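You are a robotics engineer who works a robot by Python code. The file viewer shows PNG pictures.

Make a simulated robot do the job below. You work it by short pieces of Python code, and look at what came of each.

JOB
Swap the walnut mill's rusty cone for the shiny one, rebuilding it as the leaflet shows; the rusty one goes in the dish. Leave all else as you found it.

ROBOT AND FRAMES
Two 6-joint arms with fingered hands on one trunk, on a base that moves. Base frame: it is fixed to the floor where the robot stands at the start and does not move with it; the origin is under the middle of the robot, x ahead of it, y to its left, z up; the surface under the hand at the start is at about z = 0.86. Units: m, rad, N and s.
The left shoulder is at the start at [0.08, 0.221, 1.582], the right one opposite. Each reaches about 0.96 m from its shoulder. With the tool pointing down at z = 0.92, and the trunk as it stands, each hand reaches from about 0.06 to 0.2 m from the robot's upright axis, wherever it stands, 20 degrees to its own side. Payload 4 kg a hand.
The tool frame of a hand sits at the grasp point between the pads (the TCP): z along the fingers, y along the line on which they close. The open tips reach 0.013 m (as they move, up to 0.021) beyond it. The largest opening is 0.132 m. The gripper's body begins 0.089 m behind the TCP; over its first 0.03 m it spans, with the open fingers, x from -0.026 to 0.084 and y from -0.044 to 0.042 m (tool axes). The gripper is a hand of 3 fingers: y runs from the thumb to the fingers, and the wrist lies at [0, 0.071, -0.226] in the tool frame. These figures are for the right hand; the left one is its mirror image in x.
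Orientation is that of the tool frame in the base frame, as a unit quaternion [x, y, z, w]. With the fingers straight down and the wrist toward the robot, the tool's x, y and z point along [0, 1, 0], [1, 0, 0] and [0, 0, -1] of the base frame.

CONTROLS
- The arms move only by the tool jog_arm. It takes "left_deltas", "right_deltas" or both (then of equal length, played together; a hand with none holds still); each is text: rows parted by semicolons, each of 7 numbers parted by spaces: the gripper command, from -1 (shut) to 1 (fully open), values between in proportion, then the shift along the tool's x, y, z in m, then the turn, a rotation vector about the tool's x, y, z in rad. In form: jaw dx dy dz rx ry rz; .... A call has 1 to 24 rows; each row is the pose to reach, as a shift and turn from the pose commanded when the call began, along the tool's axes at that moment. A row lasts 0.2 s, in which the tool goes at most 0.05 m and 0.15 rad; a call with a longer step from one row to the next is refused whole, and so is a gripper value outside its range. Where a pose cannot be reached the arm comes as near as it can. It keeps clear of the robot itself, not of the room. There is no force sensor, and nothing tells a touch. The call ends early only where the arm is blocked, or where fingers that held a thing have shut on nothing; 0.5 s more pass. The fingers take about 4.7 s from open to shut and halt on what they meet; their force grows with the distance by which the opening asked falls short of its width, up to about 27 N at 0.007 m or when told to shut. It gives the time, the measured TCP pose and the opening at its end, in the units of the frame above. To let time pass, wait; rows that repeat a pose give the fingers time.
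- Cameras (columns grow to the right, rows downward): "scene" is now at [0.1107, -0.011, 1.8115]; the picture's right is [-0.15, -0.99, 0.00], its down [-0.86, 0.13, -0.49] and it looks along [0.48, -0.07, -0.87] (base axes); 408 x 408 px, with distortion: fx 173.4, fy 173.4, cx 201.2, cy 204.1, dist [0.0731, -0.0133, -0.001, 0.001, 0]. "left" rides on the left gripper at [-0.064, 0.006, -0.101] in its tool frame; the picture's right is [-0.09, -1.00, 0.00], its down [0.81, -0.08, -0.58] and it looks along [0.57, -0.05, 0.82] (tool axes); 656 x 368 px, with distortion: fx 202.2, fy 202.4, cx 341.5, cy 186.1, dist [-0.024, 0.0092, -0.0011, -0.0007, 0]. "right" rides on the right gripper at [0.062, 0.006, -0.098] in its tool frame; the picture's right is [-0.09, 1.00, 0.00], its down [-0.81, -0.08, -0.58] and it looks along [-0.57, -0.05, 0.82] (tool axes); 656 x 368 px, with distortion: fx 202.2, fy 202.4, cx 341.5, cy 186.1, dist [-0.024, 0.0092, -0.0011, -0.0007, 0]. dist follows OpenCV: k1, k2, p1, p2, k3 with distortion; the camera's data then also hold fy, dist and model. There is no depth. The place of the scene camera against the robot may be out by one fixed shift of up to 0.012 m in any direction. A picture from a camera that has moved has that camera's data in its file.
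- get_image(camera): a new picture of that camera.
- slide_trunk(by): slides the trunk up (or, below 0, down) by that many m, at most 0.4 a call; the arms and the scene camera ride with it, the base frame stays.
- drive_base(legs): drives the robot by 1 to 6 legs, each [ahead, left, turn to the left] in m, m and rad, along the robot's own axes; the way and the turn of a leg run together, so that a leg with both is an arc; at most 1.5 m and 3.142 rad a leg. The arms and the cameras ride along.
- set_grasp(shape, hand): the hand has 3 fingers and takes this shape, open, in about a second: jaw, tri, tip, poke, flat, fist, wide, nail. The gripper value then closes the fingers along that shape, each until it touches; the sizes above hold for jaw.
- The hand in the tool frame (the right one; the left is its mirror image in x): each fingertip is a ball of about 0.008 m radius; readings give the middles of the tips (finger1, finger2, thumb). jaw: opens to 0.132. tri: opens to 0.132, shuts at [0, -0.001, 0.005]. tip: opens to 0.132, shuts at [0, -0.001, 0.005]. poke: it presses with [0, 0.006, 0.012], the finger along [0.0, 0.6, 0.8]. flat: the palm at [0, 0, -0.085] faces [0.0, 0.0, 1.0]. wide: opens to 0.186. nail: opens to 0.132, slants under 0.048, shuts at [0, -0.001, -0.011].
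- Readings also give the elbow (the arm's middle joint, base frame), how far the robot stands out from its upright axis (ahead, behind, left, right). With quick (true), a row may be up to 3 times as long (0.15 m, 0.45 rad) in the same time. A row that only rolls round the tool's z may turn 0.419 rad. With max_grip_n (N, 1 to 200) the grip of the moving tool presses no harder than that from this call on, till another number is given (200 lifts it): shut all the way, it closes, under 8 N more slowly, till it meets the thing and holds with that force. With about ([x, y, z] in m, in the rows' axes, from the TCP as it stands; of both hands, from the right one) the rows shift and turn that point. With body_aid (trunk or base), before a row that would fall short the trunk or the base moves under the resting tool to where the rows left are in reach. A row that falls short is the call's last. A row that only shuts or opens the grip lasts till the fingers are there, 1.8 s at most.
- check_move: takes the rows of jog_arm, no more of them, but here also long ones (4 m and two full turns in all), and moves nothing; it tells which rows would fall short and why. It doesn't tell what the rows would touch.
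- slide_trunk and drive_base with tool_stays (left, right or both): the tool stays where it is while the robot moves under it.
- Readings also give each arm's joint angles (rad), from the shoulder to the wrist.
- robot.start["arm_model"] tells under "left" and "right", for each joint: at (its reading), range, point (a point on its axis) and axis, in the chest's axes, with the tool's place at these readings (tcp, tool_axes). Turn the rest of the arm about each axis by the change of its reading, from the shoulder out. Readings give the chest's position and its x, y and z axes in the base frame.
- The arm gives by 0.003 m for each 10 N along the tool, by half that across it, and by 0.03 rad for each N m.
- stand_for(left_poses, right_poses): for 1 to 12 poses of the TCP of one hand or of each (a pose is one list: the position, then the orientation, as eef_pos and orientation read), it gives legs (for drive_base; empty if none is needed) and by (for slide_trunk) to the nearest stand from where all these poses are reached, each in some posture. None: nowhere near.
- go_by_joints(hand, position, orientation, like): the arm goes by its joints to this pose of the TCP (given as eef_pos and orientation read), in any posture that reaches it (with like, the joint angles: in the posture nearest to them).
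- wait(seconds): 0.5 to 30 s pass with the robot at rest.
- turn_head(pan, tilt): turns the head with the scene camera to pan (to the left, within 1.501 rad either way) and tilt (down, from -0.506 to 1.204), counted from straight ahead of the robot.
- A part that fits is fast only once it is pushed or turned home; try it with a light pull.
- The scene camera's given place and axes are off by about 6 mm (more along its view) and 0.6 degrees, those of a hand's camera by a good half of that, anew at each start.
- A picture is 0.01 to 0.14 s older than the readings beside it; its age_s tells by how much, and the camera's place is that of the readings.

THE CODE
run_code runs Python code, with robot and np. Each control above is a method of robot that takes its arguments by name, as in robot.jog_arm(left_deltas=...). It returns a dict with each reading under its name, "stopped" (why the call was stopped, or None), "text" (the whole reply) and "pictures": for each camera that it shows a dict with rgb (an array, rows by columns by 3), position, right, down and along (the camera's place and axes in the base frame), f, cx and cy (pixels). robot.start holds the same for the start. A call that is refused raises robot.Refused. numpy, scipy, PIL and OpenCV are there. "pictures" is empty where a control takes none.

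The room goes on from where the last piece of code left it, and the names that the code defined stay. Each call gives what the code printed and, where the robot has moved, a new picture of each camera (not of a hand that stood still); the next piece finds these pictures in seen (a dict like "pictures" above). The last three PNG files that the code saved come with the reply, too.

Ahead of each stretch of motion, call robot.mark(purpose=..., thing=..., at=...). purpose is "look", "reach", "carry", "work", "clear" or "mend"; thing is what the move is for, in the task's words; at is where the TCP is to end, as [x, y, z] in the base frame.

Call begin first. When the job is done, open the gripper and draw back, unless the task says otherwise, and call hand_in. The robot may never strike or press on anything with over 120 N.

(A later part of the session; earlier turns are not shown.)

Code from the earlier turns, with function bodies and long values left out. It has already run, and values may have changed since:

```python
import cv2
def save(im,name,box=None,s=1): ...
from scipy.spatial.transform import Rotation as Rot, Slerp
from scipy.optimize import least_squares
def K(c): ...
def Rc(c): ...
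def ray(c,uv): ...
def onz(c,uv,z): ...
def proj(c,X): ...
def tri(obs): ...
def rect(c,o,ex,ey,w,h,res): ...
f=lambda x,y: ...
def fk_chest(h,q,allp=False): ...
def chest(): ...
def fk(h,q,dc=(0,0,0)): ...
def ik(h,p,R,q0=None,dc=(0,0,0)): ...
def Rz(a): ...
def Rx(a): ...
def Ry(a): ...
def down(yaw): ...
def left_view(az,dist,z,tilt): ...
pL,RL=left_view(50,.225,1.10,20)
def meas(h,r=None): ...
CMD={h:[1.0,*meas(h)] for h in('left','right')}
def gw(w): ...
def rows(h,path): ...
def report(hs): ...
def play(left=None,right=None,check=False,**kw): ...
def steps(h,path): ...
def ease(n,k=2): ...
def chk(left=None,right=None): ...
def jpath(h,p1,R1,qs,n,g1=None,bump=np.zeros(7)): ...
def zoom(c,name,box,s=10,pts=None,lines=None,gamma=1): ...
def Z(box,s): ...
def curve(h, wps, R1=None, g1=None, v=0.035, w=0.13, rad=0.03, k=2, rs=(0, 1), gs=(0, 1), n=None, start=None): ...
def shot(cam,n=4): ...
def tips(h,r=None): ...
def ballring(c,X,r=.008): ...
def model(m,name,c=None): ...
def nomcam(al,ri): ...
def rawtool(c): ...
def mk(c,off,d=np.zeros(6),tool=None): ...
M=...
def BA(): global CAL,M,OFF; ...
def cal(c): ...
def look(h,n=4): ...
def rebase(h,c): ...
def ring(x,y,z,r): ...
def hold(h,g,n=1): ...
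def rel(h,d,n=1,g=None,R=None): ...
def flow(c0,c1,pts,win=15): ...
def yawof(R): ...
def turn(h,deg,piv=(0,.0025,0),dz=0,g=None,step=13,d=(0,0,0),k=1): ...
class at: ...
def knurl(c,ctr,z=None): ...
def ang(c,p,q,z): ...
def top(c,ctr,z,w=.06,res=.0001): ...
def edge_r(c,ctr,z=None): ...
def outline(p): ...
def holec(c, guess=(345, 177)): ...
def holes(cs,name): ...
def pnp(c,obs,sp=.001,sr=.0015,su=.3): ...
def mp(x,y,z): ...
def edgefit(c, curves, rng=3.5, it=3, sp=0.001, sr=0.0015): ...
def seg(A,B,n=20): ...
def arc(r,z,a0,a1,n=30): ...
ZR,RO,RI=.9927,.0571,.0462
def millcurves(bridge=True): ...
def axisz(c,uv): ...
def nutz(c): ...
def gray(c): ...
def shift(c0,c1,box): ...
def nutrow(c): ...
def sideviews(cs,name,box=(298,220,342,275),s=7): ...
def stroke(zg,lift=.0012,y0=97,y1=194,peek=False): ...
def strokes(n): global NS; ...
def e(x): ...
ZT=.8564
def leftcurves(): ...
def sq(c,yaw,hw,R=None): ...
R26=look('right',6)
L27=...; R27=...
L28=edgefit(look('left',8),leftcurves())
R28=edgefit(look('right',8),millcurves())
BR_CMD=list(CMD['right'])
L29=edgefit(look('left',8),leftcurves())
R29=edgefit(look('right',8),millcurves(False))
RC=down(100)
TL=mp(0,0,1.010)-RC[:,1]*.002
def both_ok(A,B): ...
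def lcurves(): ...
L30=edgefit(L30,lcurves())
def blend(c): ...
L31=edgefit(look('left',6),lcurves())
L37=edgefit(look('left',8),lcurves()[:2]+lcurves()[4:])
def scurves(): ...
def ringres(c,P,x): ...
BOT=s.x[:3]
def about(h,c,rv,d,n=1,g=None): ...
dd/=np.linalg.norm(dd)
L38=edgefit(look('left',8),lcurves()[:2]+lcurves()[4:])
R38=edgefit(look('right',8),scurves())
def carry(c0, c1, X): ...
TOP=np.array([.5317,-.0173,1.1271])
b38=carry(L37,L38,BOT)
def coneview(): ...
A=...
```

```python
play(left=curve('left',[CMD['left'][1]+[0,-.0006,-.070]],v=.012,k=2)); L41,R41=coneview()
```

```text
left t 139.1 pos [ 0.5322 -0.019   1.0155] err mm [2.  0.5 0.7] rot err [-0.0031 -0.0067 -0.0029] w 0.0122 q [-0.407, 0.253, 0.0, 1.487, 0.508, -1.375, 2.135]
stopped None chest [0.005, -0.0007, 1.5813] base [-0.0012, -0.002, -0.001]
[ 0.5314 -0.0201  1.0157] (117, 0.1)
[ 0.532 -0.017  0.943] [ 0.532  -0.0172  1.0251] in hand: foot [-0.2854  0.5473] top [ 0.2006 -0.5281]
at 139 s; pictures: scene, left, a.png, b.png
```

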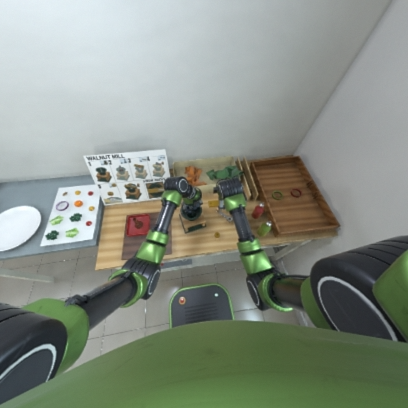

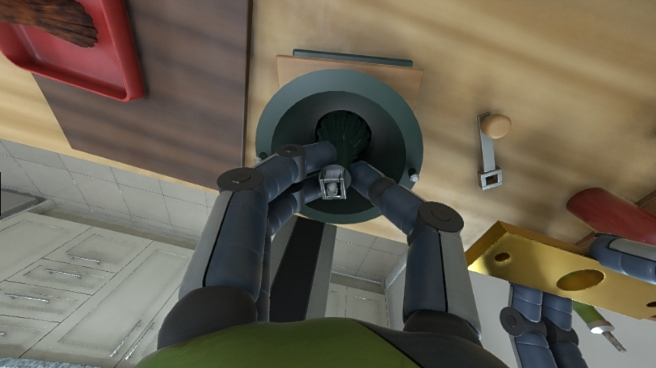

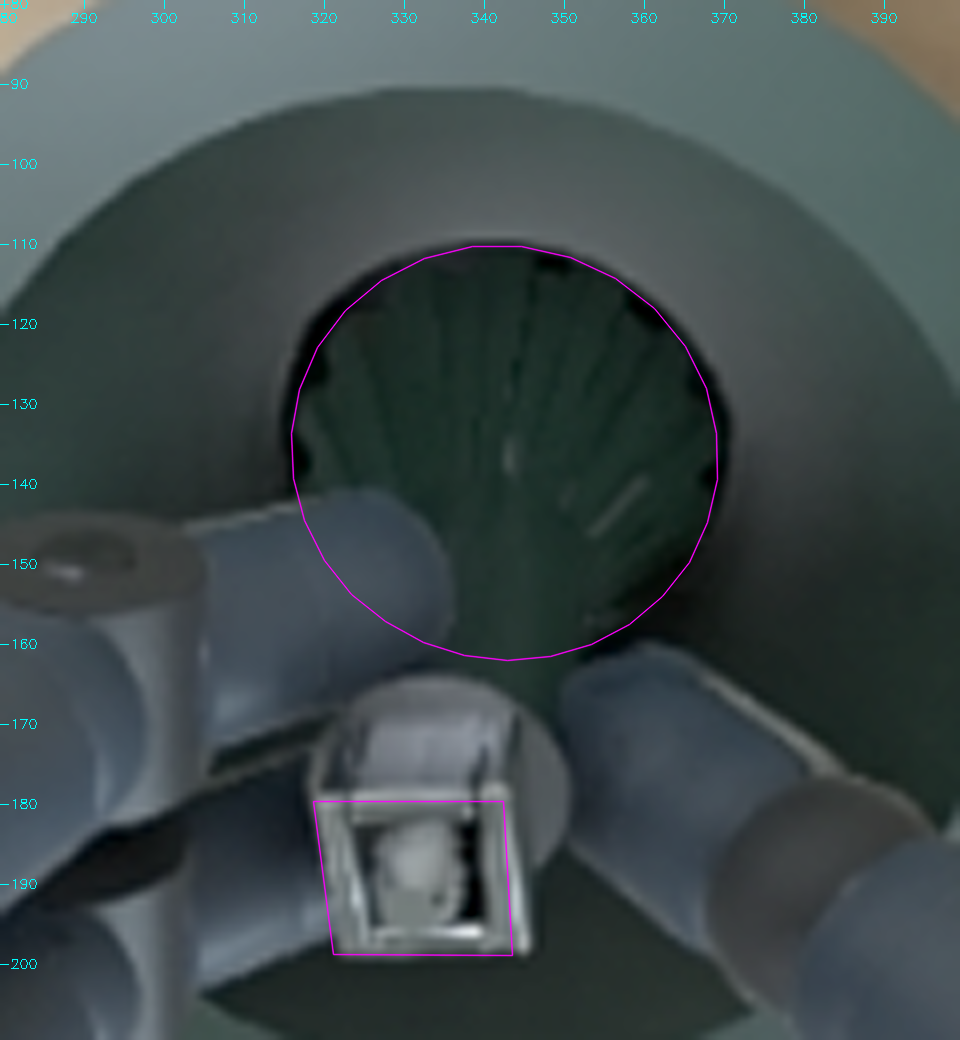

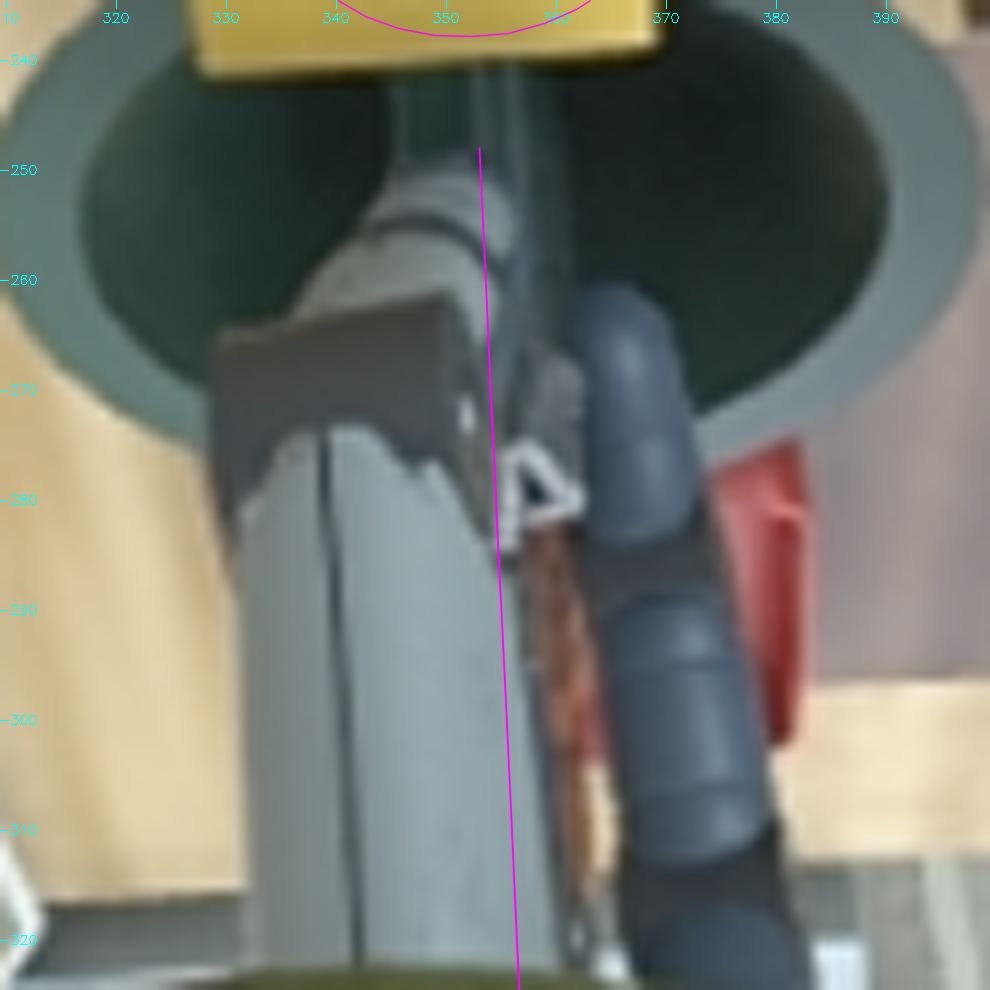

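```python
play(left=rel('left',[-.0003,.0002,-.009],3)); L42=edgefit(look('left',8),lcurves());print(L42['tool'][0])
robot.mark(purpose='clear',thing="the shiny cone",at=pL.tolist())
play(left=hold('left',gw(.034))); L43=edgefit(look('left',8),lcurves());print(L43['tool'][0])
zoom(L42,'a.png',(280,100,400,220),8,gamma=.7,lines=[sq(mp(0,0,1.016),18.6,.0065)]);zoom(L43,'b.png',(280,100,400,220),8,gamma=.7,lines=[sq(mp(0,0,1.016),18.6,.0065)]);zoom(L31,'c.png',(280,100,400,220),8,gamma=.7,lines=[sq(mp(0,0,1.016),-3,.0065)])
```

```text
left t 140.1 pos [ 0.5319 -0.0181  1.0078] err mm [2.  1.2 2. ] rot err [-0.0031 -0.0067 -0.0029] w 0.0122 q [-0.407, 0.251, 0.0, 1.464, 0.511, -1.354, 2.121]
stopped None chest [0.005, -0.0008, 1.5813] base [-0.0012, -0.002, -0.001]
[ 0.5317 -0.0198  1.0073]
left t 141.4 pos [ 0.5312 -0.0194  1.0069] err mm [ 1.3 -0.1  1.1] rot err [-0.0031 -0.0067 -0.0029] w 0.0333 q [-0.407, 0.25, 0.0, 1.463, 0.51, -1.353, 2.121]
stopped None chest [0.0046, -0.0007, 1.5813] base [-0.0012, -0.002, -0.001]
[ 0.5308 -0.02    1.0064]
at 141 s; pictures: scene, left, a.png, b.png, c.png
```

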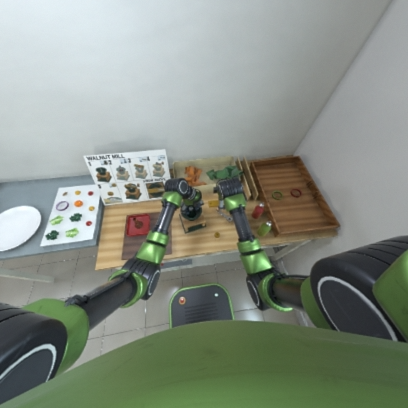

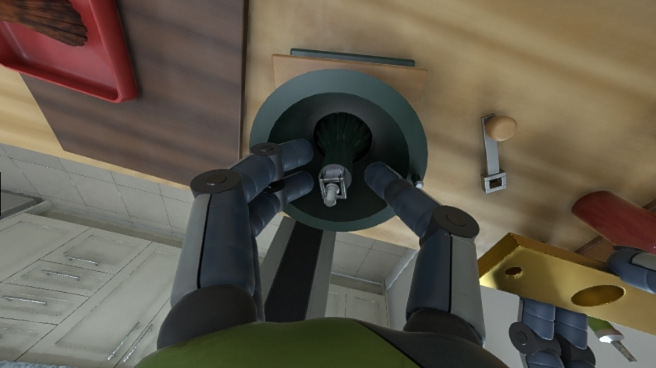

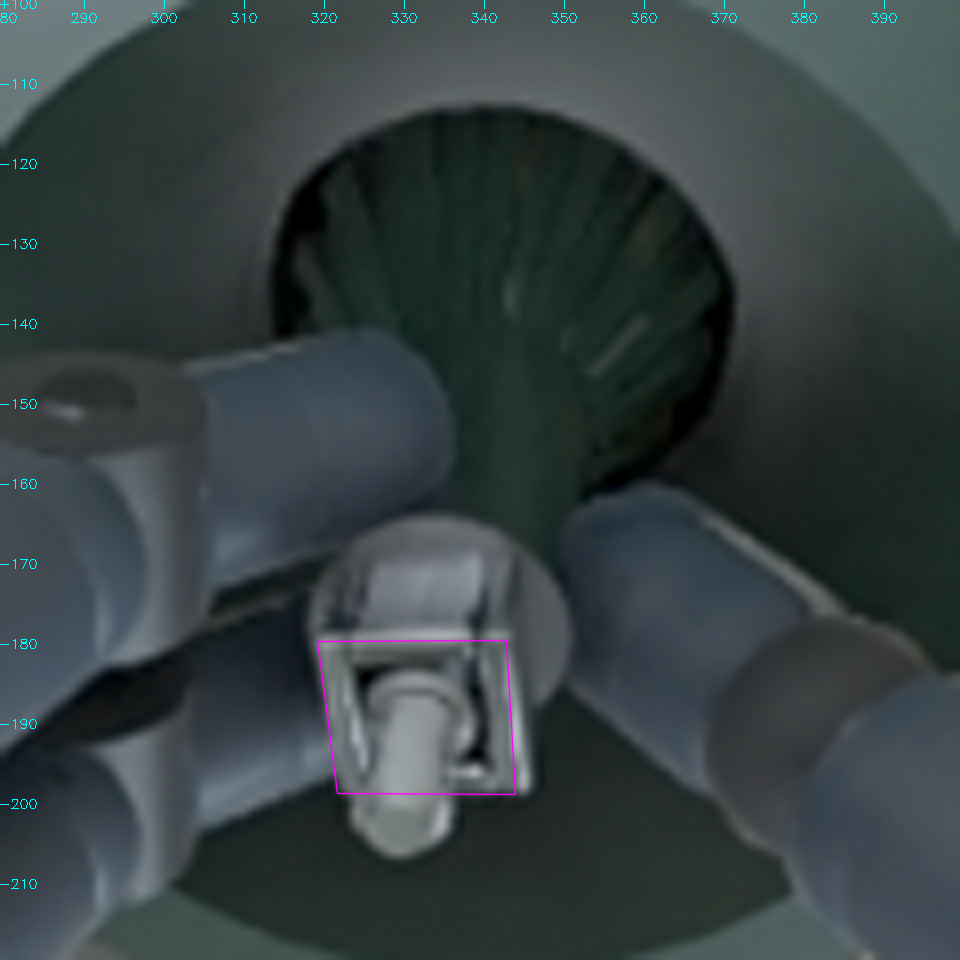

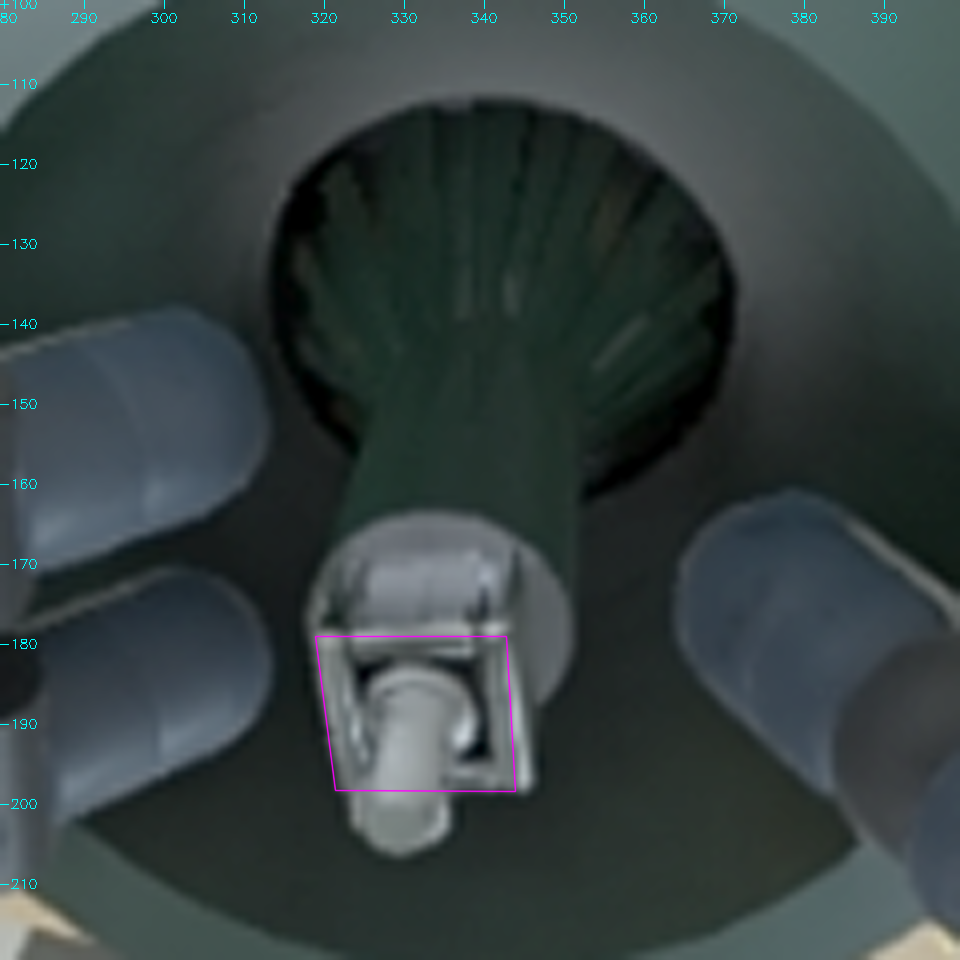

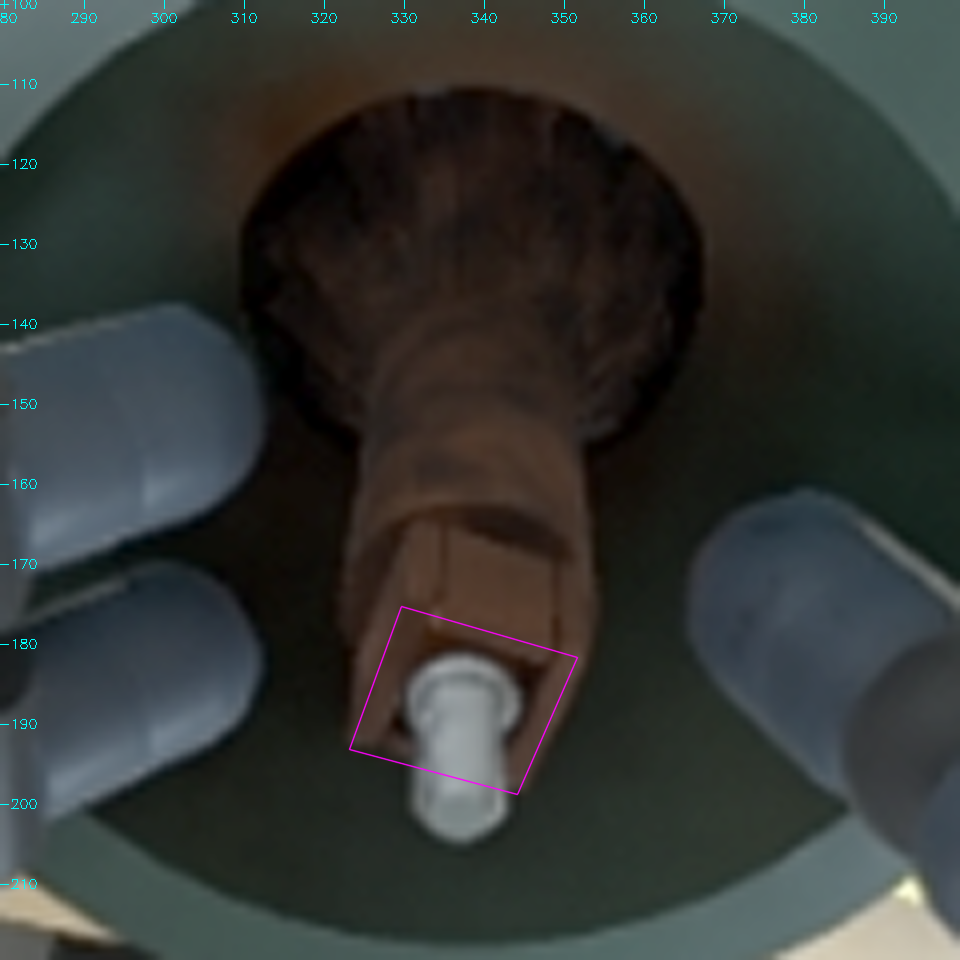

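```python
def H(p,R): T=np.eye(4);T[:3,:3]=R;T[:3,3]=p;return T
Y=H(*blend(L30))@np.linalg.inv(H(TL+[0,0,.035],RC))@H(*L29['tool']); print(Y[:3,3])
p=CMD['left'][1]
A=curve('left',[p+[0,0,.075],[.60,.055,1.075],Y[:3,3]],Y[:3,:3],1.0,rad=.04,rs=(.2,1),gs=(.12,1),n=20)
TB=BR_CMD[1]+[-.0007,0,.046]
B=hold('right',-1,10)+curve('right',[TB+[0,0,.014],TB],BR_CMD[2],v=.03,rad=.02,rs=(0,.75),n=10)
for i,(g,p_,R) in enumerate(A): print(p_.round(3),round(g,2),B[min(i,len(B)-1)][1].round(3))
if both_ok(A,B):
    robot.mark(purpose='carry',thing="the mill's bridge",at=[.5315,-.0162,1.009])
    play(A,B)
    L44=edgefit(look('left',8),leftcurves());R44=edgefit(look('right',8),millcurves(False));print(R44['tool'][0],R44['res'],yawof(R44['tool'][1]),L44['tool'][0],L44['res'])
    zoom(L44,'a.png',(250,180,390,300),8); zoom(R44,'b.png',(280,40,410,250),5)
```

```text
[0.6194 0.0739 1.0276]
[ 0.53  -0.019  1.01 ] -0.48 [ 0.524 -0.17   1.05 ]
[ 0.53  -0.019  1.018] -0.48 [ 0.524 -0.17   1.05 ]
[ 0.53  -0.019  1.029] -0.48 [ 0.524 -0.17   1.05 ]
[ 0.53  -0.019  1.041] -0.41 [ 0.524 -0.17   1.05 ]
[ 0.53  -0.019  1.053] -0.31 [ 0.524 -0.17   1.05 ]
[ 0.533 -0.016  1.064] -0.22 [ 0.524 -0.17   1.05 ]
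[ 0.538 -0.011  1.073] -0.12 [ 0.524 -0.17   1.05 ]
[ 0.546 -0.003  1.077] -0.03 [ 0.524 -0.17   1.05 ]
[0.553 0.006 1.079] 0.06 [ 0.524 -0.17   1.05 ]
[0.562 0.014 1.078] 0.16 [ 0.524 -0.17   1.05 ]
[0.57  0.023 1.078] 0.25 [ 0.524 -0.163  1.051]
[0.578 0.031 1.077] 0.34 [ 0.525 -0.15   1.052]
[0.586 0.04  1.075] 0.44 [ 0.525 -0.129  1.055]
[0.593 0.048 1.071] 0.53 [ 0.526 -0.109  1.057]
[0.6   0.055 1.066] 0.63 [ 0.527 -0.088  1.06 ]
[0.606 0.061 1.058] 0.72 [ 0.528 -0.068  1.062]
[0.611 0.066 1.048] 0.81 [ 0.528 -0.048  1.065]
[0.615 0.07  1.038] 0.91 [ 0.529 -0.027  1.067]
[0.618 0.073 1.031] 0.97 [ 0.53  -0.016  1.061]
[0.619 0.074 1.028] 1.0 [ 0.53  -0.016  1.054]
20 every row is in reach
left fingertips at the last pose, as now bent (base frame): [[0.609, 0.098, 1.02], [0.595, 0.081, 1.028], [0.641, 0.057, 1.025]]
right fingertips at the last pose, as now bent (base frame): [[0.514, -0.032, 1.051], [0.509, -0.008, 1.051], [0.555, -0.011, 1.053]]
left t 146.0 pos [0.622  0.0755 1.0288] err mm [2.6 1.6 1.2] rot err [-0.0096 -0.0089 -0.0025] w 0.132 q [-0.075, 0.433, 0.0, 1.206, 0.674, -1.243, 2.555]
right t 146.0 pos [ 0.5324 -0.0148  1.0554] err mm [2.8 1.4 0.9] rot err [ 0.0072 -0.0007  0.0062] w 0.0309 q [-0.463, 0.129, 0.0, 1.751, -0.176, -1.199, -2.868]
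stopped None chest [0.0052, -0.0001, 1.5819] base [-0.0012, -0.002, -0.001]
[ 0.5309 -0.0186  1.0553] (116, 0.11) 191.26391385991022 [0.622  0.0749 1.0287] (138, 0.2)
at 146 s; pictures: scene, right, left, a.png, b.png
```

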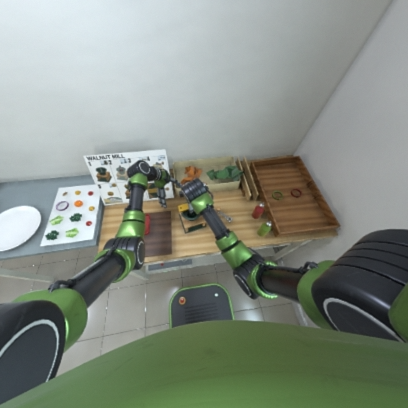

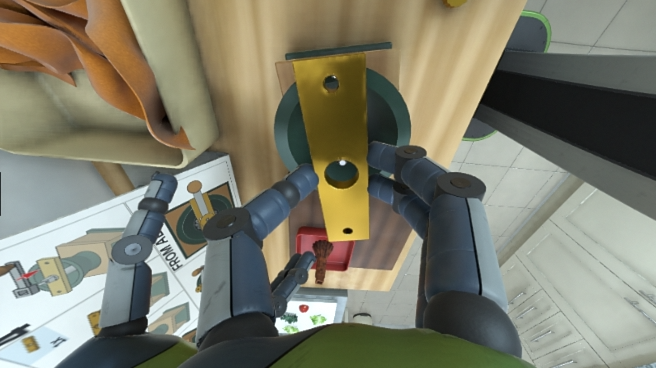

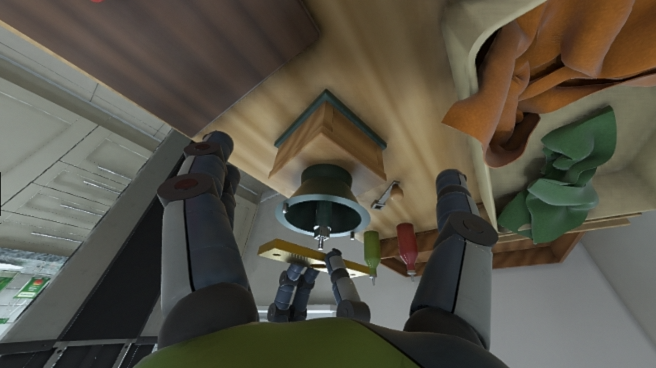

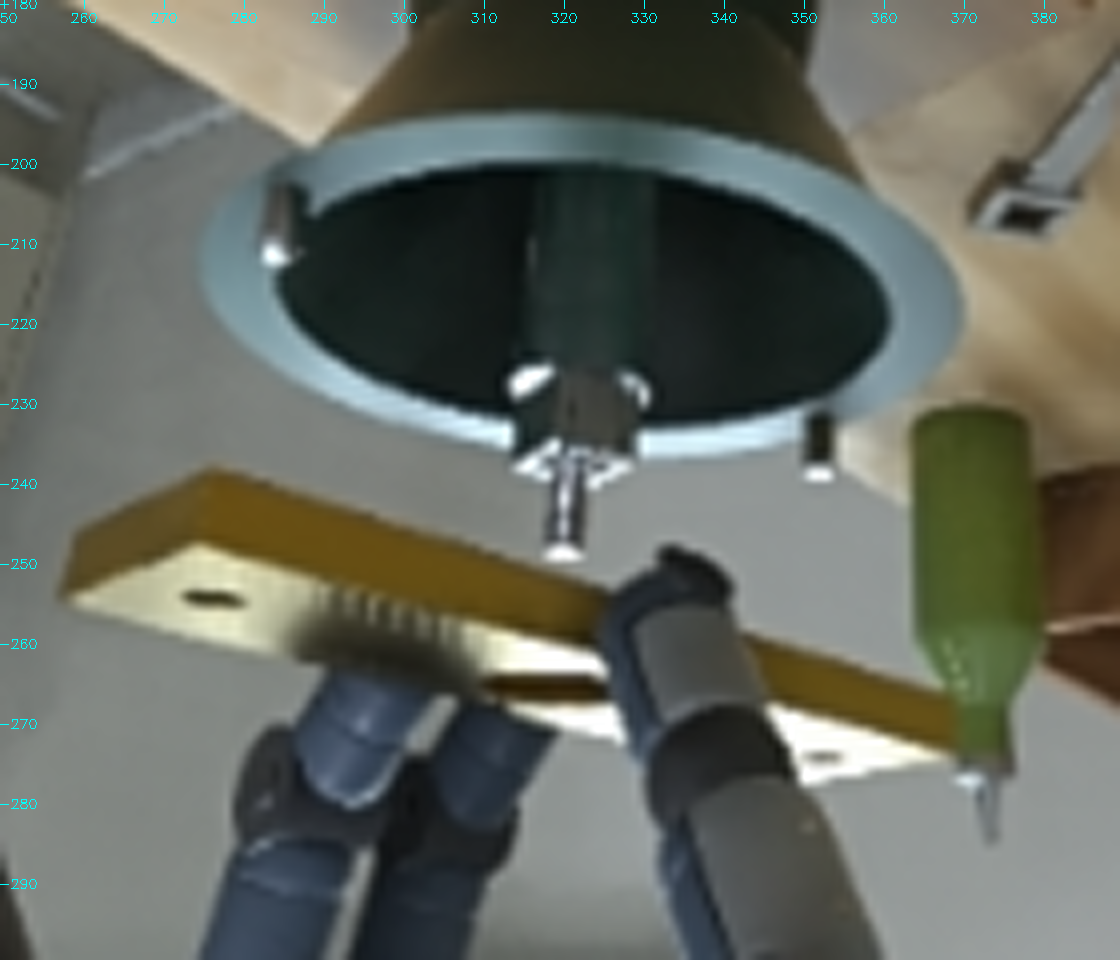

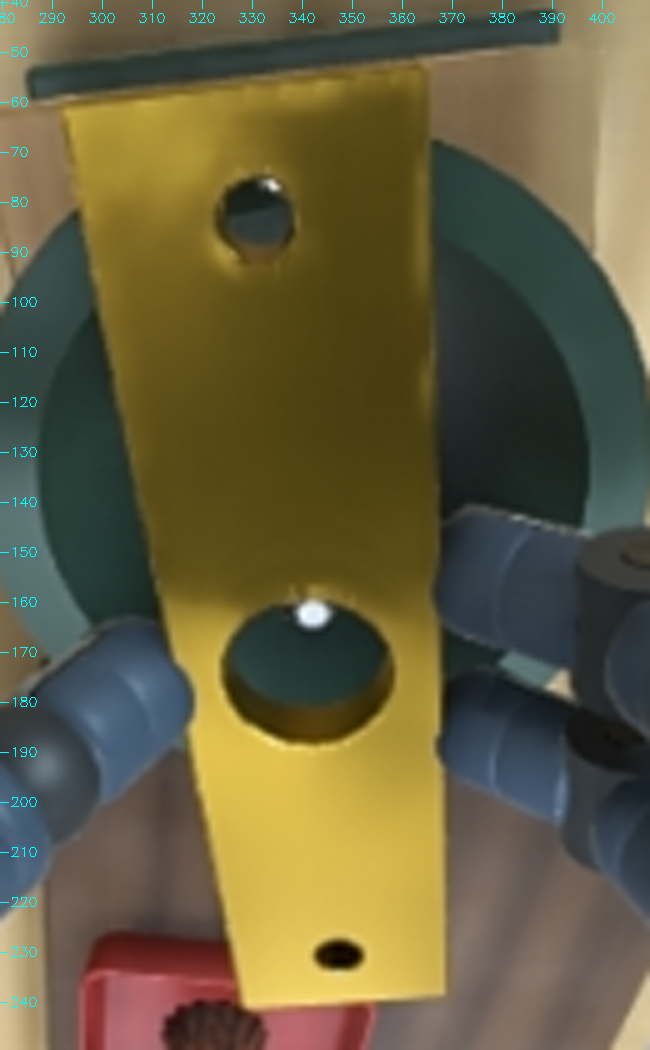

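```python
def findedges(c,X,T,r):
    im=cv2.GaussianBlur(np.asarray(c['rgb']).astype(np.float32),(0,0),.6)
    u=proj(c,X); t=proj(c,X+T*1e-4)-u; n=np.c_[-t[:,1],t[:,0]]; n/=np.linalg.norm(n,axis=1)[:,None]
    s=np.arange(-r,r+.01,.1); U=u[:,None]+n[:,None]*s[None,:,None]
    Ua=(U+.5*n[:,None]).astype(np.float32);Ub=(U-.5*n[:,None]).astype(np.float32)
    G=np.linalg.norm(cv2.remap(im,Ua[...,0],Ua[...,1],cv2.INTER_CUBIC)-cv2.remap(im,Ub[...,0],Ub[...,1],cv2.INTER_CUBIC),axis=2)
    j=G.argmax(1); return (G.max(1)>10)&(j>0)&(j<len(s)-1),u+n*s[j][:,None],n
def objfit(views,p,R,rng=3.5,pts=[]):
    x=np.zeros(6); W=lambda x,X:p+x[:3]+X@(Rot.from_rotvec(x[3:]).as_matrix()@R).T
    for k in range(4):
        D=[]
        for c,cs in views:
            X=np.vstack(cs);T=np.vstack([np.gradient(q,axis=0) for q in cs]);T/=np.linalg.norm(T,axis=1)[:,None]
            ok,E,n=findedges(c,W(x,X),T@R.T,rng if k==0 else 1.6); D.append((c,X[ok],E[ok],n[ok]))
        e=lambda x:np.concatenate([((proj(c,W(x,X))-E)*n).sum(1)/.4 for c,X,E,n in D]+[np.repeat((proj(c,W(x,np.array(X)))-uv)/.4,6) for c,X,uv in pts]+[x/np.r_[[.005]*3,[.05]*3]])
        so=least_squares(e,x,x_scale=1e-3,loss='soft_l1' if k<2 else 'cauchy');x=so.x
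    return p+x[:3],Rot.from_rotvec(x[3:]).as_matrix()@R,([len(d[1]) for d in D],round(float(np.median(abs(so.fun))*.4),2))
def circ(x,y,z,r,a0=0,a1=360,n=24): t=np.radians(np.linspace(a0,a1,n)); return np.c_[x+r*np.cos(t),y+r*np.sin(t),z+0*t]
bw,bl,pn=M['bw'],M['bl'],M['pin']
BRR=[seg([bw,-.06,0],[bw,-.015,0]),seg([-bw,-.06,0],[-bw,-.025,0]),seg([bw,.02,0],[bw,.06,0]),seg([-bw,.025,0],[-bw,.06,0]),seg([-.014,bl,0],[.014,bl,0]),circ(0,-pn,0,.0037),circ(0,pn,0,.0037),circ(0,0,0,.0107,n=36)]
BRL=[seg([bw,.06,0],[bw,.04,0],10),seg([bw,.06,-.0084],[bw,.02,-.0084],15),seg([-.014,bl,0],[.014,bl,0],12),seg([-.014,bl,-.0084],[.014,bl,-.0084],12),seg([-bw,.06,0],[-bw,.035,0],10),seg([bw,-.058,-.0084],[bw,-.025,-.0084],10),seg([bw,-.058,0],[bw,-.025,0],10),seg([-.014,-bl,0],[.014,-bl,0],8),seg([-bw,bl,-.001],[-bw,bl,-.0075],8)]
def rcurves(): return [arc(RO,ZR,-50,10),arc(RO,ZR,195,235),arc(RI,ZR,-40,0),arc(RI,ZR,200,225,20),seg(mp(-.058,-.0634,ZT),mp(.058,-.0634,ZT),30)]
RB=Rz(M['yaw'])
def bridgepose(L,R,draw=False):
    L=edgefit(L,leftcurves());R=edgefit(R,rcurves())
    p0=carry(R28,R,mp(0,0,M['zb']))
    p,Rb,res=objfit([(R,BRR),(L,BRL)],p0,RB)
    print('tool',R['tool'][0],R['res'],'bridge off mm (mill axes)',(RB.T@(p-mp(0,0,M['zb']))*1e3).round(2),'rot deg',np.degrees(RB.T@Rot.from_matrix(Rb@RB.T).as_rotvec()).round(2),res)
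    if draw:
        zoom(L,'a.png',(250,180,390,290),8,lines=[p+q@Rb.T for q in BRL]); zoom(R,'b.png',(270,35,420,250),5)
    return p,Rb
for L,R in((L27,R27),(L28,R28),(L29,R29)): bridgepose(L,R)
pb,Rb=bridgepose(L44,R44,True)
```

```text
tool [ 0.5318 -0.0159  1.0099] (139, 0.1) bridge off mm (mill axes) [0.11 0.01 0.26] rot deg [0.07 0.45 0.11] ([169, 83], 0.21)
tool [ 0.5314 -0.0161  1.0098] (140, 0.1) bridge off mm (mill axes) [0.33 0.04 0.39] rot deg [ 0.07 -0.44  0.13] ([169, 91], 0.21)
tool [ 0.5322 -0.0163  1.0202] (140, 0.11) bridge off mm (mill axes) [ 1.12 -0.32 10.63] rot deg [ 0.71 -1.12  0.27] ([181, 90], 0.2)
tool [ 0.5309 -0.0175  1.0552] (140, 0.09) bridge off mm (mill axes) [ 0.51 -1.26 45.75] rot deg [-0.13  0.39  0.17] ([180, 92], 0.18)
at 146 s; pictures: a.png, b.png
```

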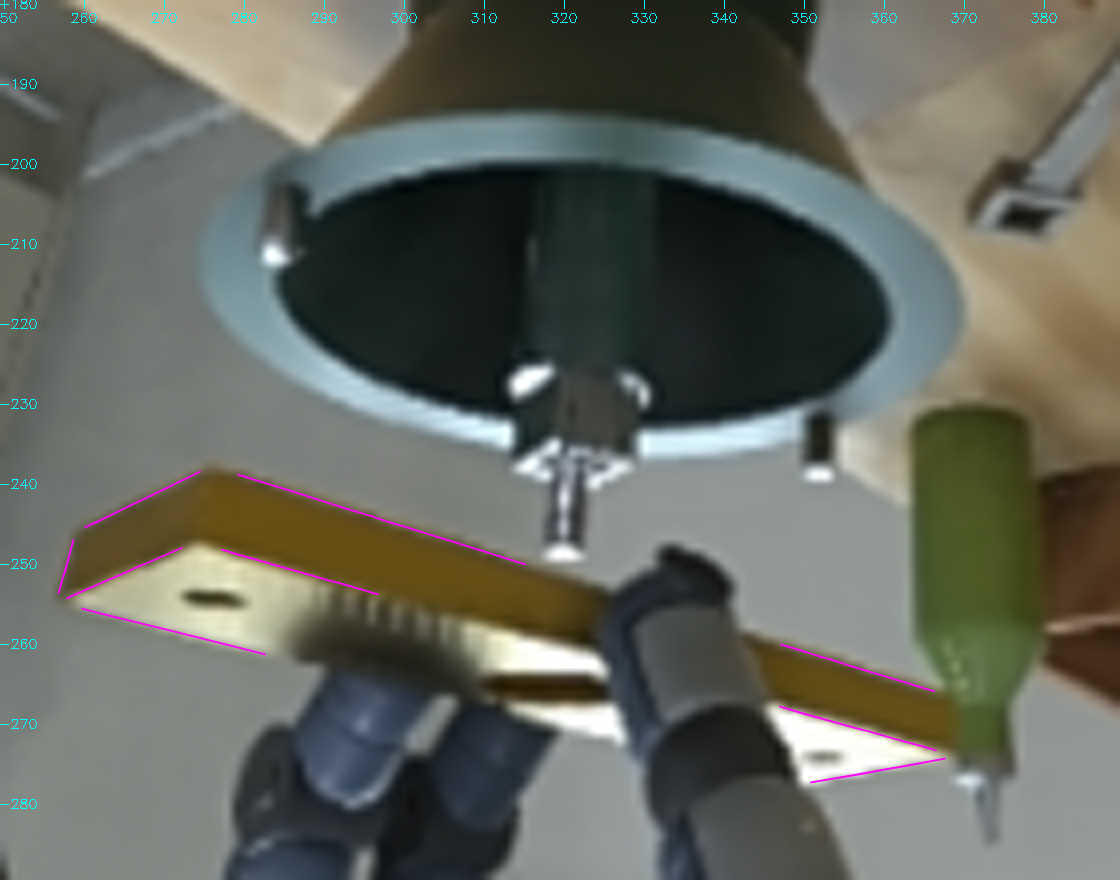

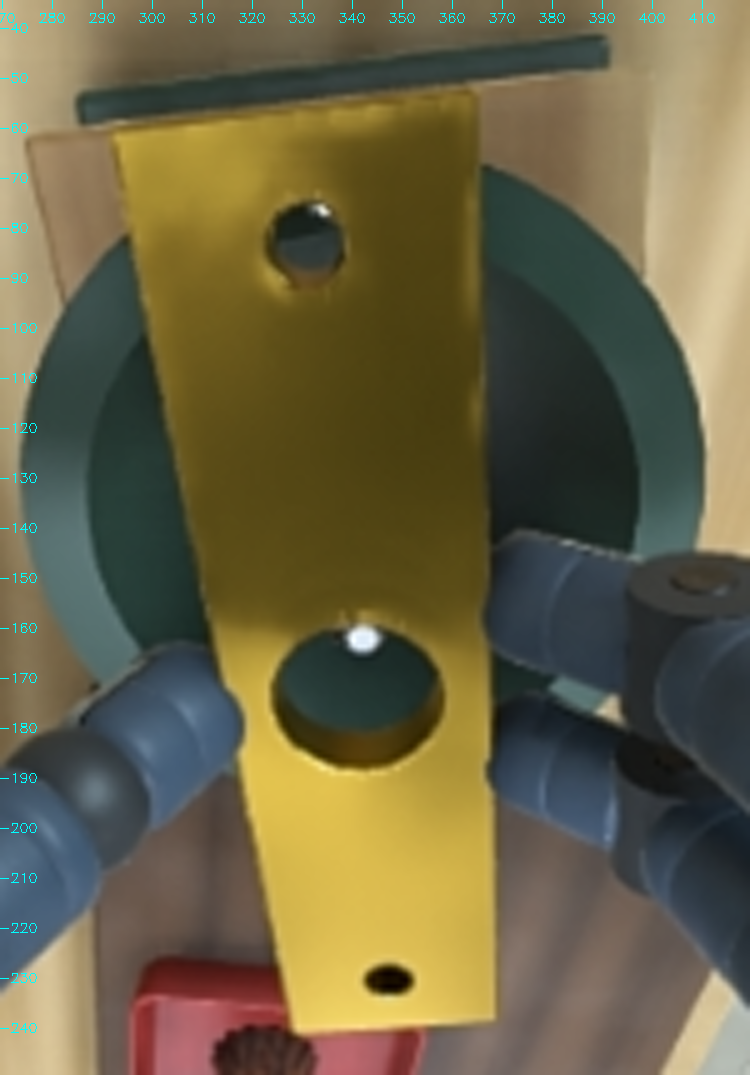

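```python
B=rel('right',RB@[-.0004,.0008,-.008],1)
with at('right',B[-1]): B+=rel('right',[0,0,-.010],1)
with at('right',B[-1]): B+=rel('right',[0,0,-.0145],4)
play(right=B)
L45=look('left',8);R45=look('right',8);pb,Rb=bridgepose(L45,R45,True)
```

```text
right t 147.6 pos [ 0.5324 -0.0151  1.0226] err mm [3.3 0.4 0.6] rot err [0.0084 0.0008 0.005 ] w 0.0308 q [-0.466, 0.119, 0.0, 1.667, -0.187, -1.107, -2.847]
stopped None chest [0.0052, 0.0001, 1.5819] base [-0.0012, -0.002, -0.001]
tool [ 0.5311 -0.0157  1.0226] (140, 0.1) bridge off mm (mill axes) [ 0.97  0.54 13.19] rot deg [0.13 0.15 0.04] ([179, 86], 0.18)
at 148 s; pictures: scene, right, a.png, b.png
```

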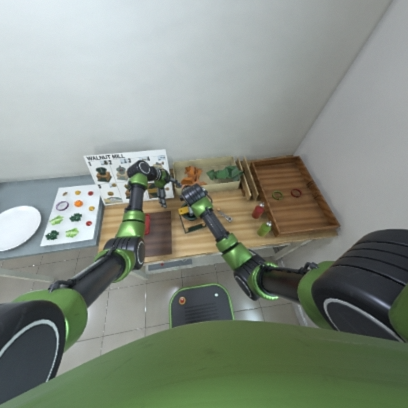

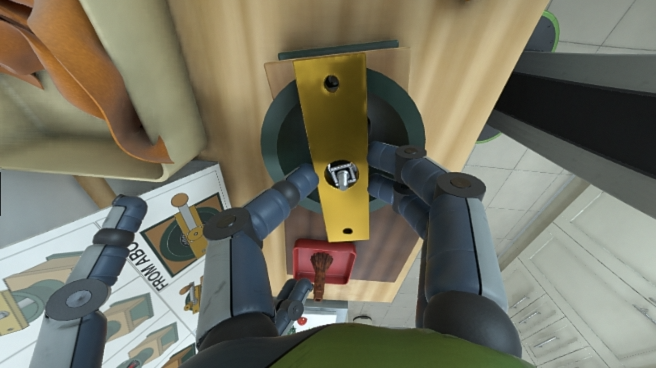

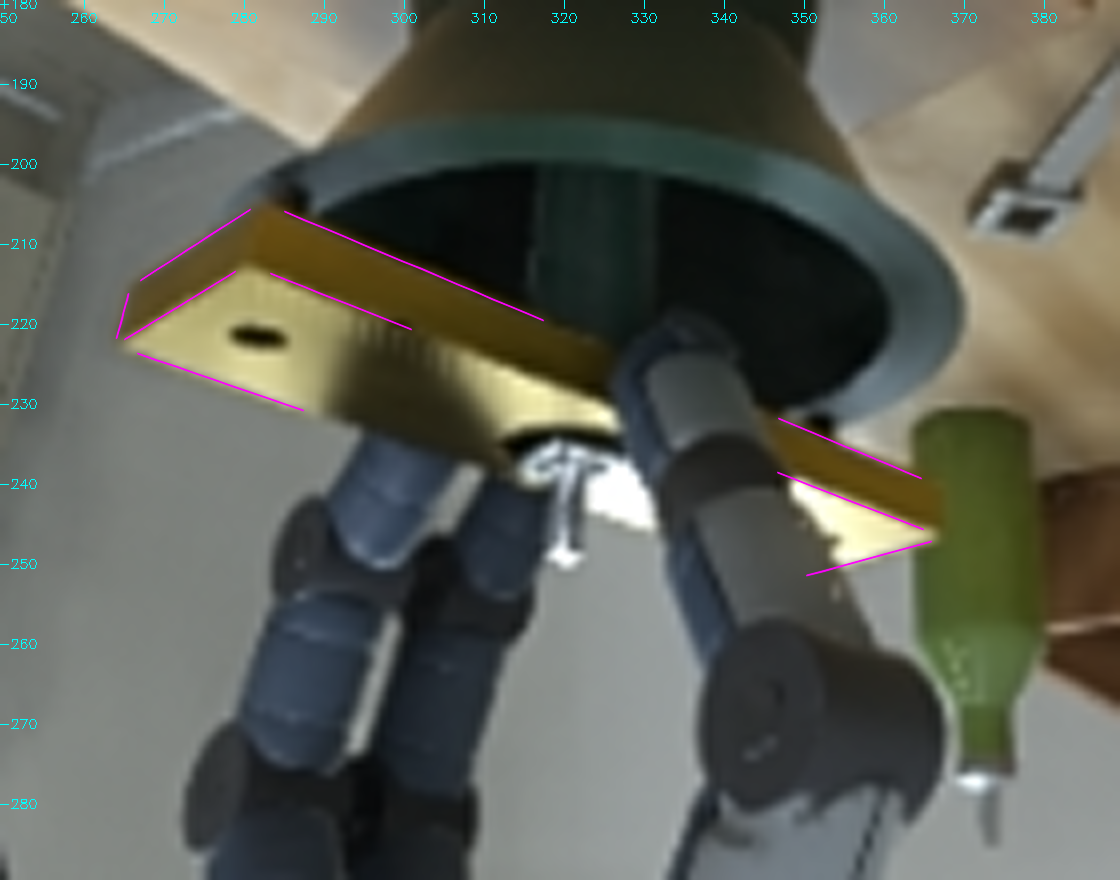

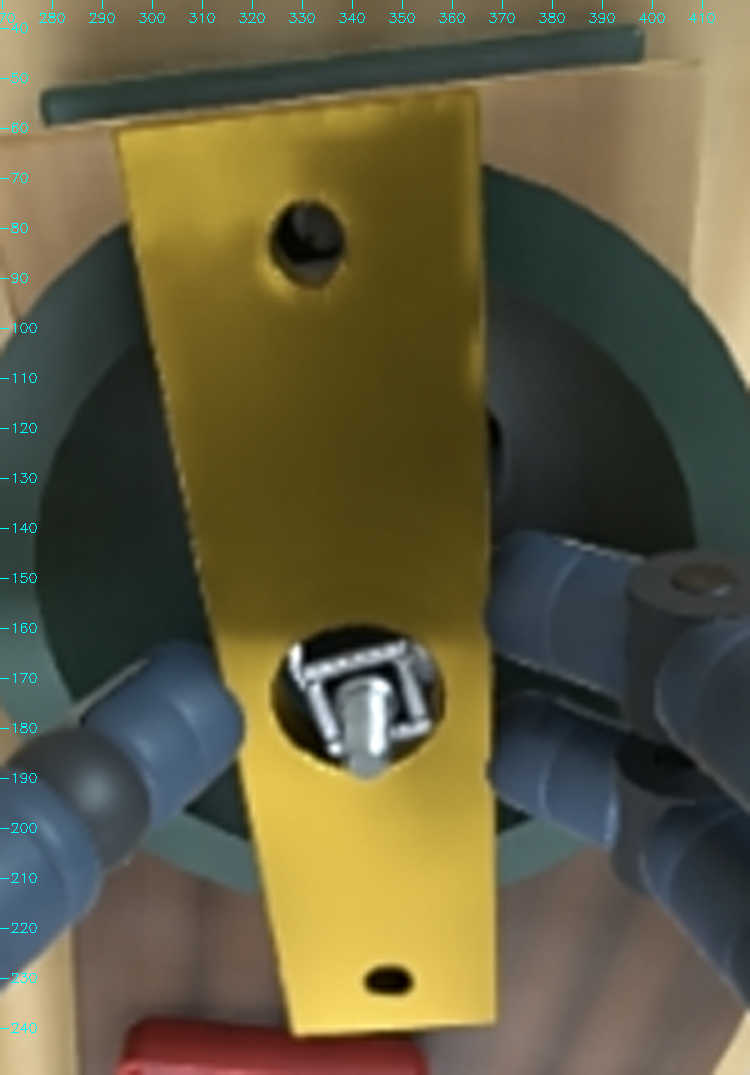

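```python
play(right=rel('right',RB@[-.0008,-.0006,-.001],1))
L46=look('left',8);R46=look('right',8);pb,Rb=bridgepose(L46,R46,True)
o_=RB.T@(pb-mp(0,0,M['zb']))
if np.hypot(o_[0]-.0001,o_[1]+.0001)<.0005:
    play(right=rel('right',[0,0,-.007],4))
    L47=look('left',8);R47=look('right',8);pb,Rb=bridgepose(L47,R47,True)
```

```text
right t 148.4 pos [ 0.5308 -0.0151  1.021 ] err mm [ 2.4  1.1 -0. ] rot err [ 0.0072 -0.0007  0.0062] w 0.0308 q [-0.466, 0.115, 0.0, 1.667, -0.187, -1.103, -2.847]
stopped None chest [0.0052, 0.0001, 1.5819] base [-0.0012, -0.002, -0.001]
tool [ 0.5303 -0.0165  1.0214] (140, 0.11) bridge off mm (mill axes) [ 0.05 -0.14 11.94] rot deg [0.15 0.15 0.1 ] ([179, 86], 0.19)
right t 149.5 pos [ 0.53   -0.0143  1.0148] err mm [1.6 1.9 0.8] rot err [ 0.0072 -0.0007  0.0062] w 0.0308 q [-0.468, 0.113, 0.0, 1.649, -0.19, -1.086, -2.84]
stopped None chest [0.0051, 0.0, 1.5819] base [-0.0012, -0.002, -0.001]
tool [ 0.5298 -0.0159  1.0148] (140, 0.12) bridge off mm (mill axes) [-0.37  0.63  5.21] rot deg [0.05 0.17 0.04] ([178, 88], 0.2)
at 149 s; pictures: scene, right, a.png, b.png
```

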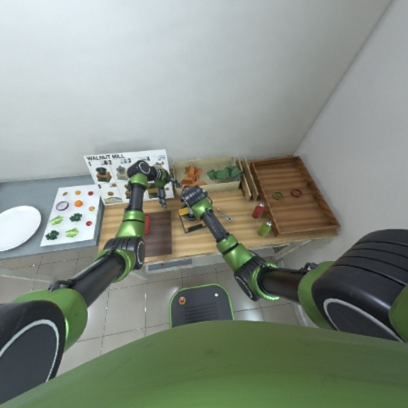

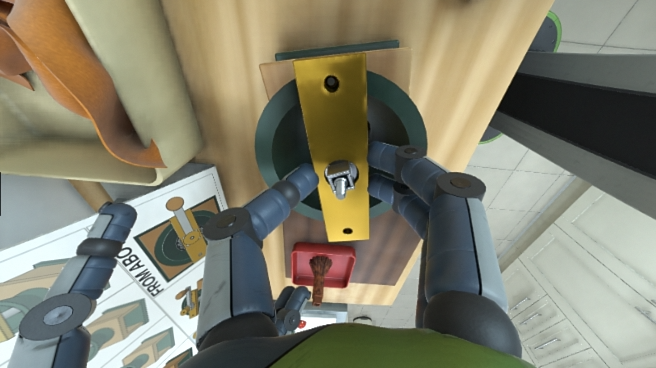

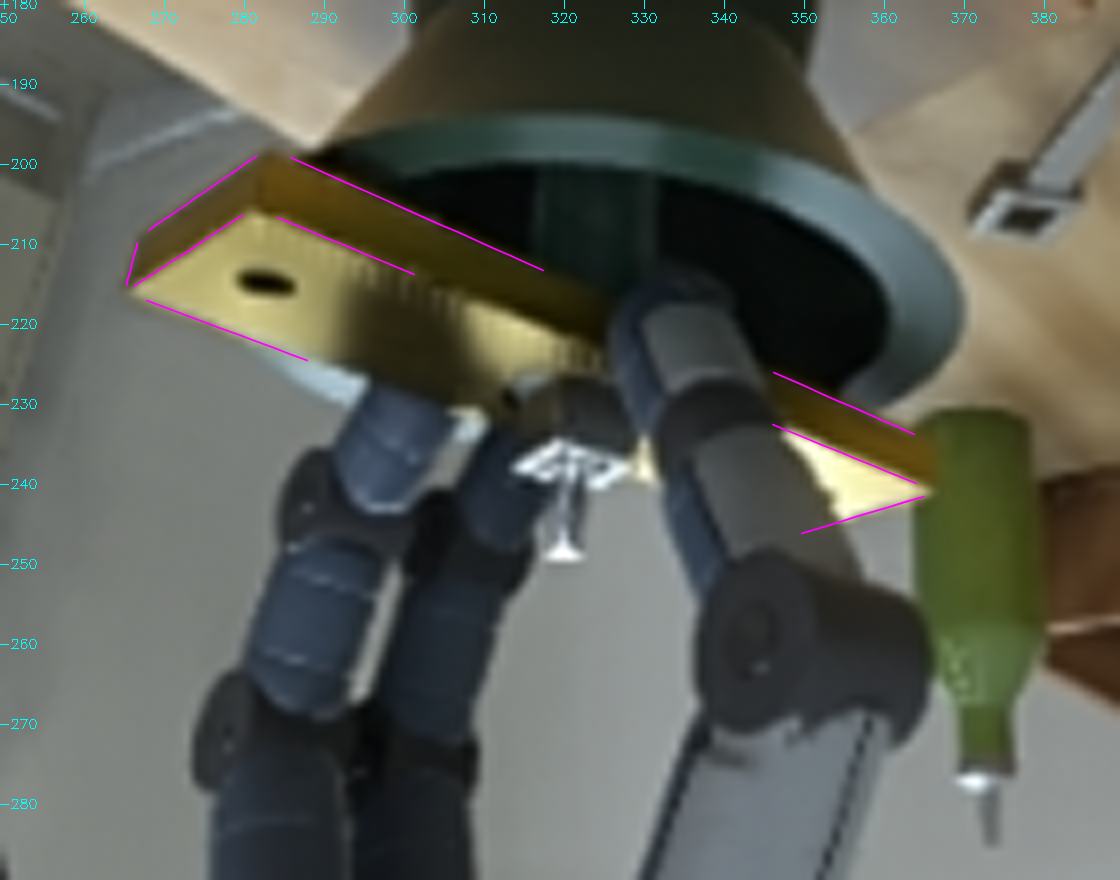

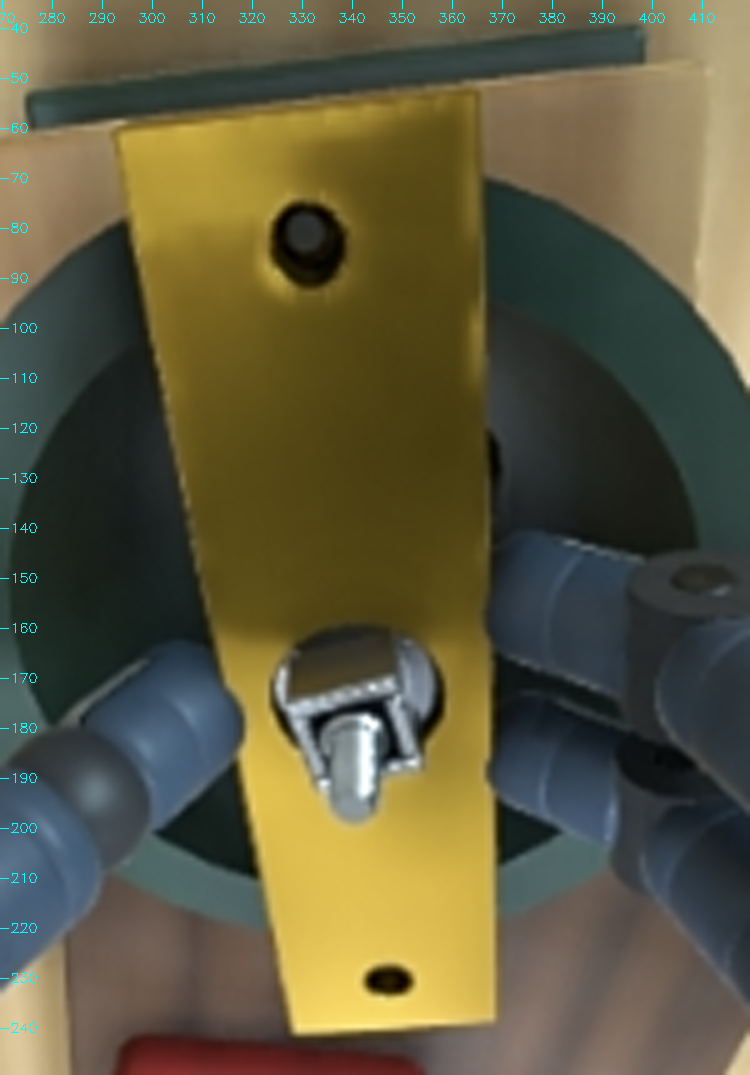

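```python
B=rel('right',RB@[.0003,-.0005,-.0062],3)
with at('right',B[-1]): B+=hold('right',gw(.044))
play(right=B)
L48=look('left',8);R48=look('right',8);pb,Rb=bridgepose(L48,R48,True)
zoom(R26,'c.png',(305,140,380,200),14)
```

```text
right t 151.1 pos [ 0.5301 -0.0154  1.0091] err mm [1.3 1.3 1.3] rot err [ 0.0072 -0.0007  0.0062] w 0.044 q [-0.464, 0.113, 0.0, 1.634, -0.19, -1.068, -2.84]
stopped None chest [0.0047, 0.0001, 1.5819] base [-0.0012, -0.002, -0.001]
tool [ 0.5305 -0.0165  1.009 ] (140, 0.11) bridge off mm (mill axes) [ 0.06 -0.4   0.28] rot deg [0.09 0.3  0.14] ([177, 82], 0.19)
at 151 s; pictures: scene, right, a.png, b.png, c.png
```

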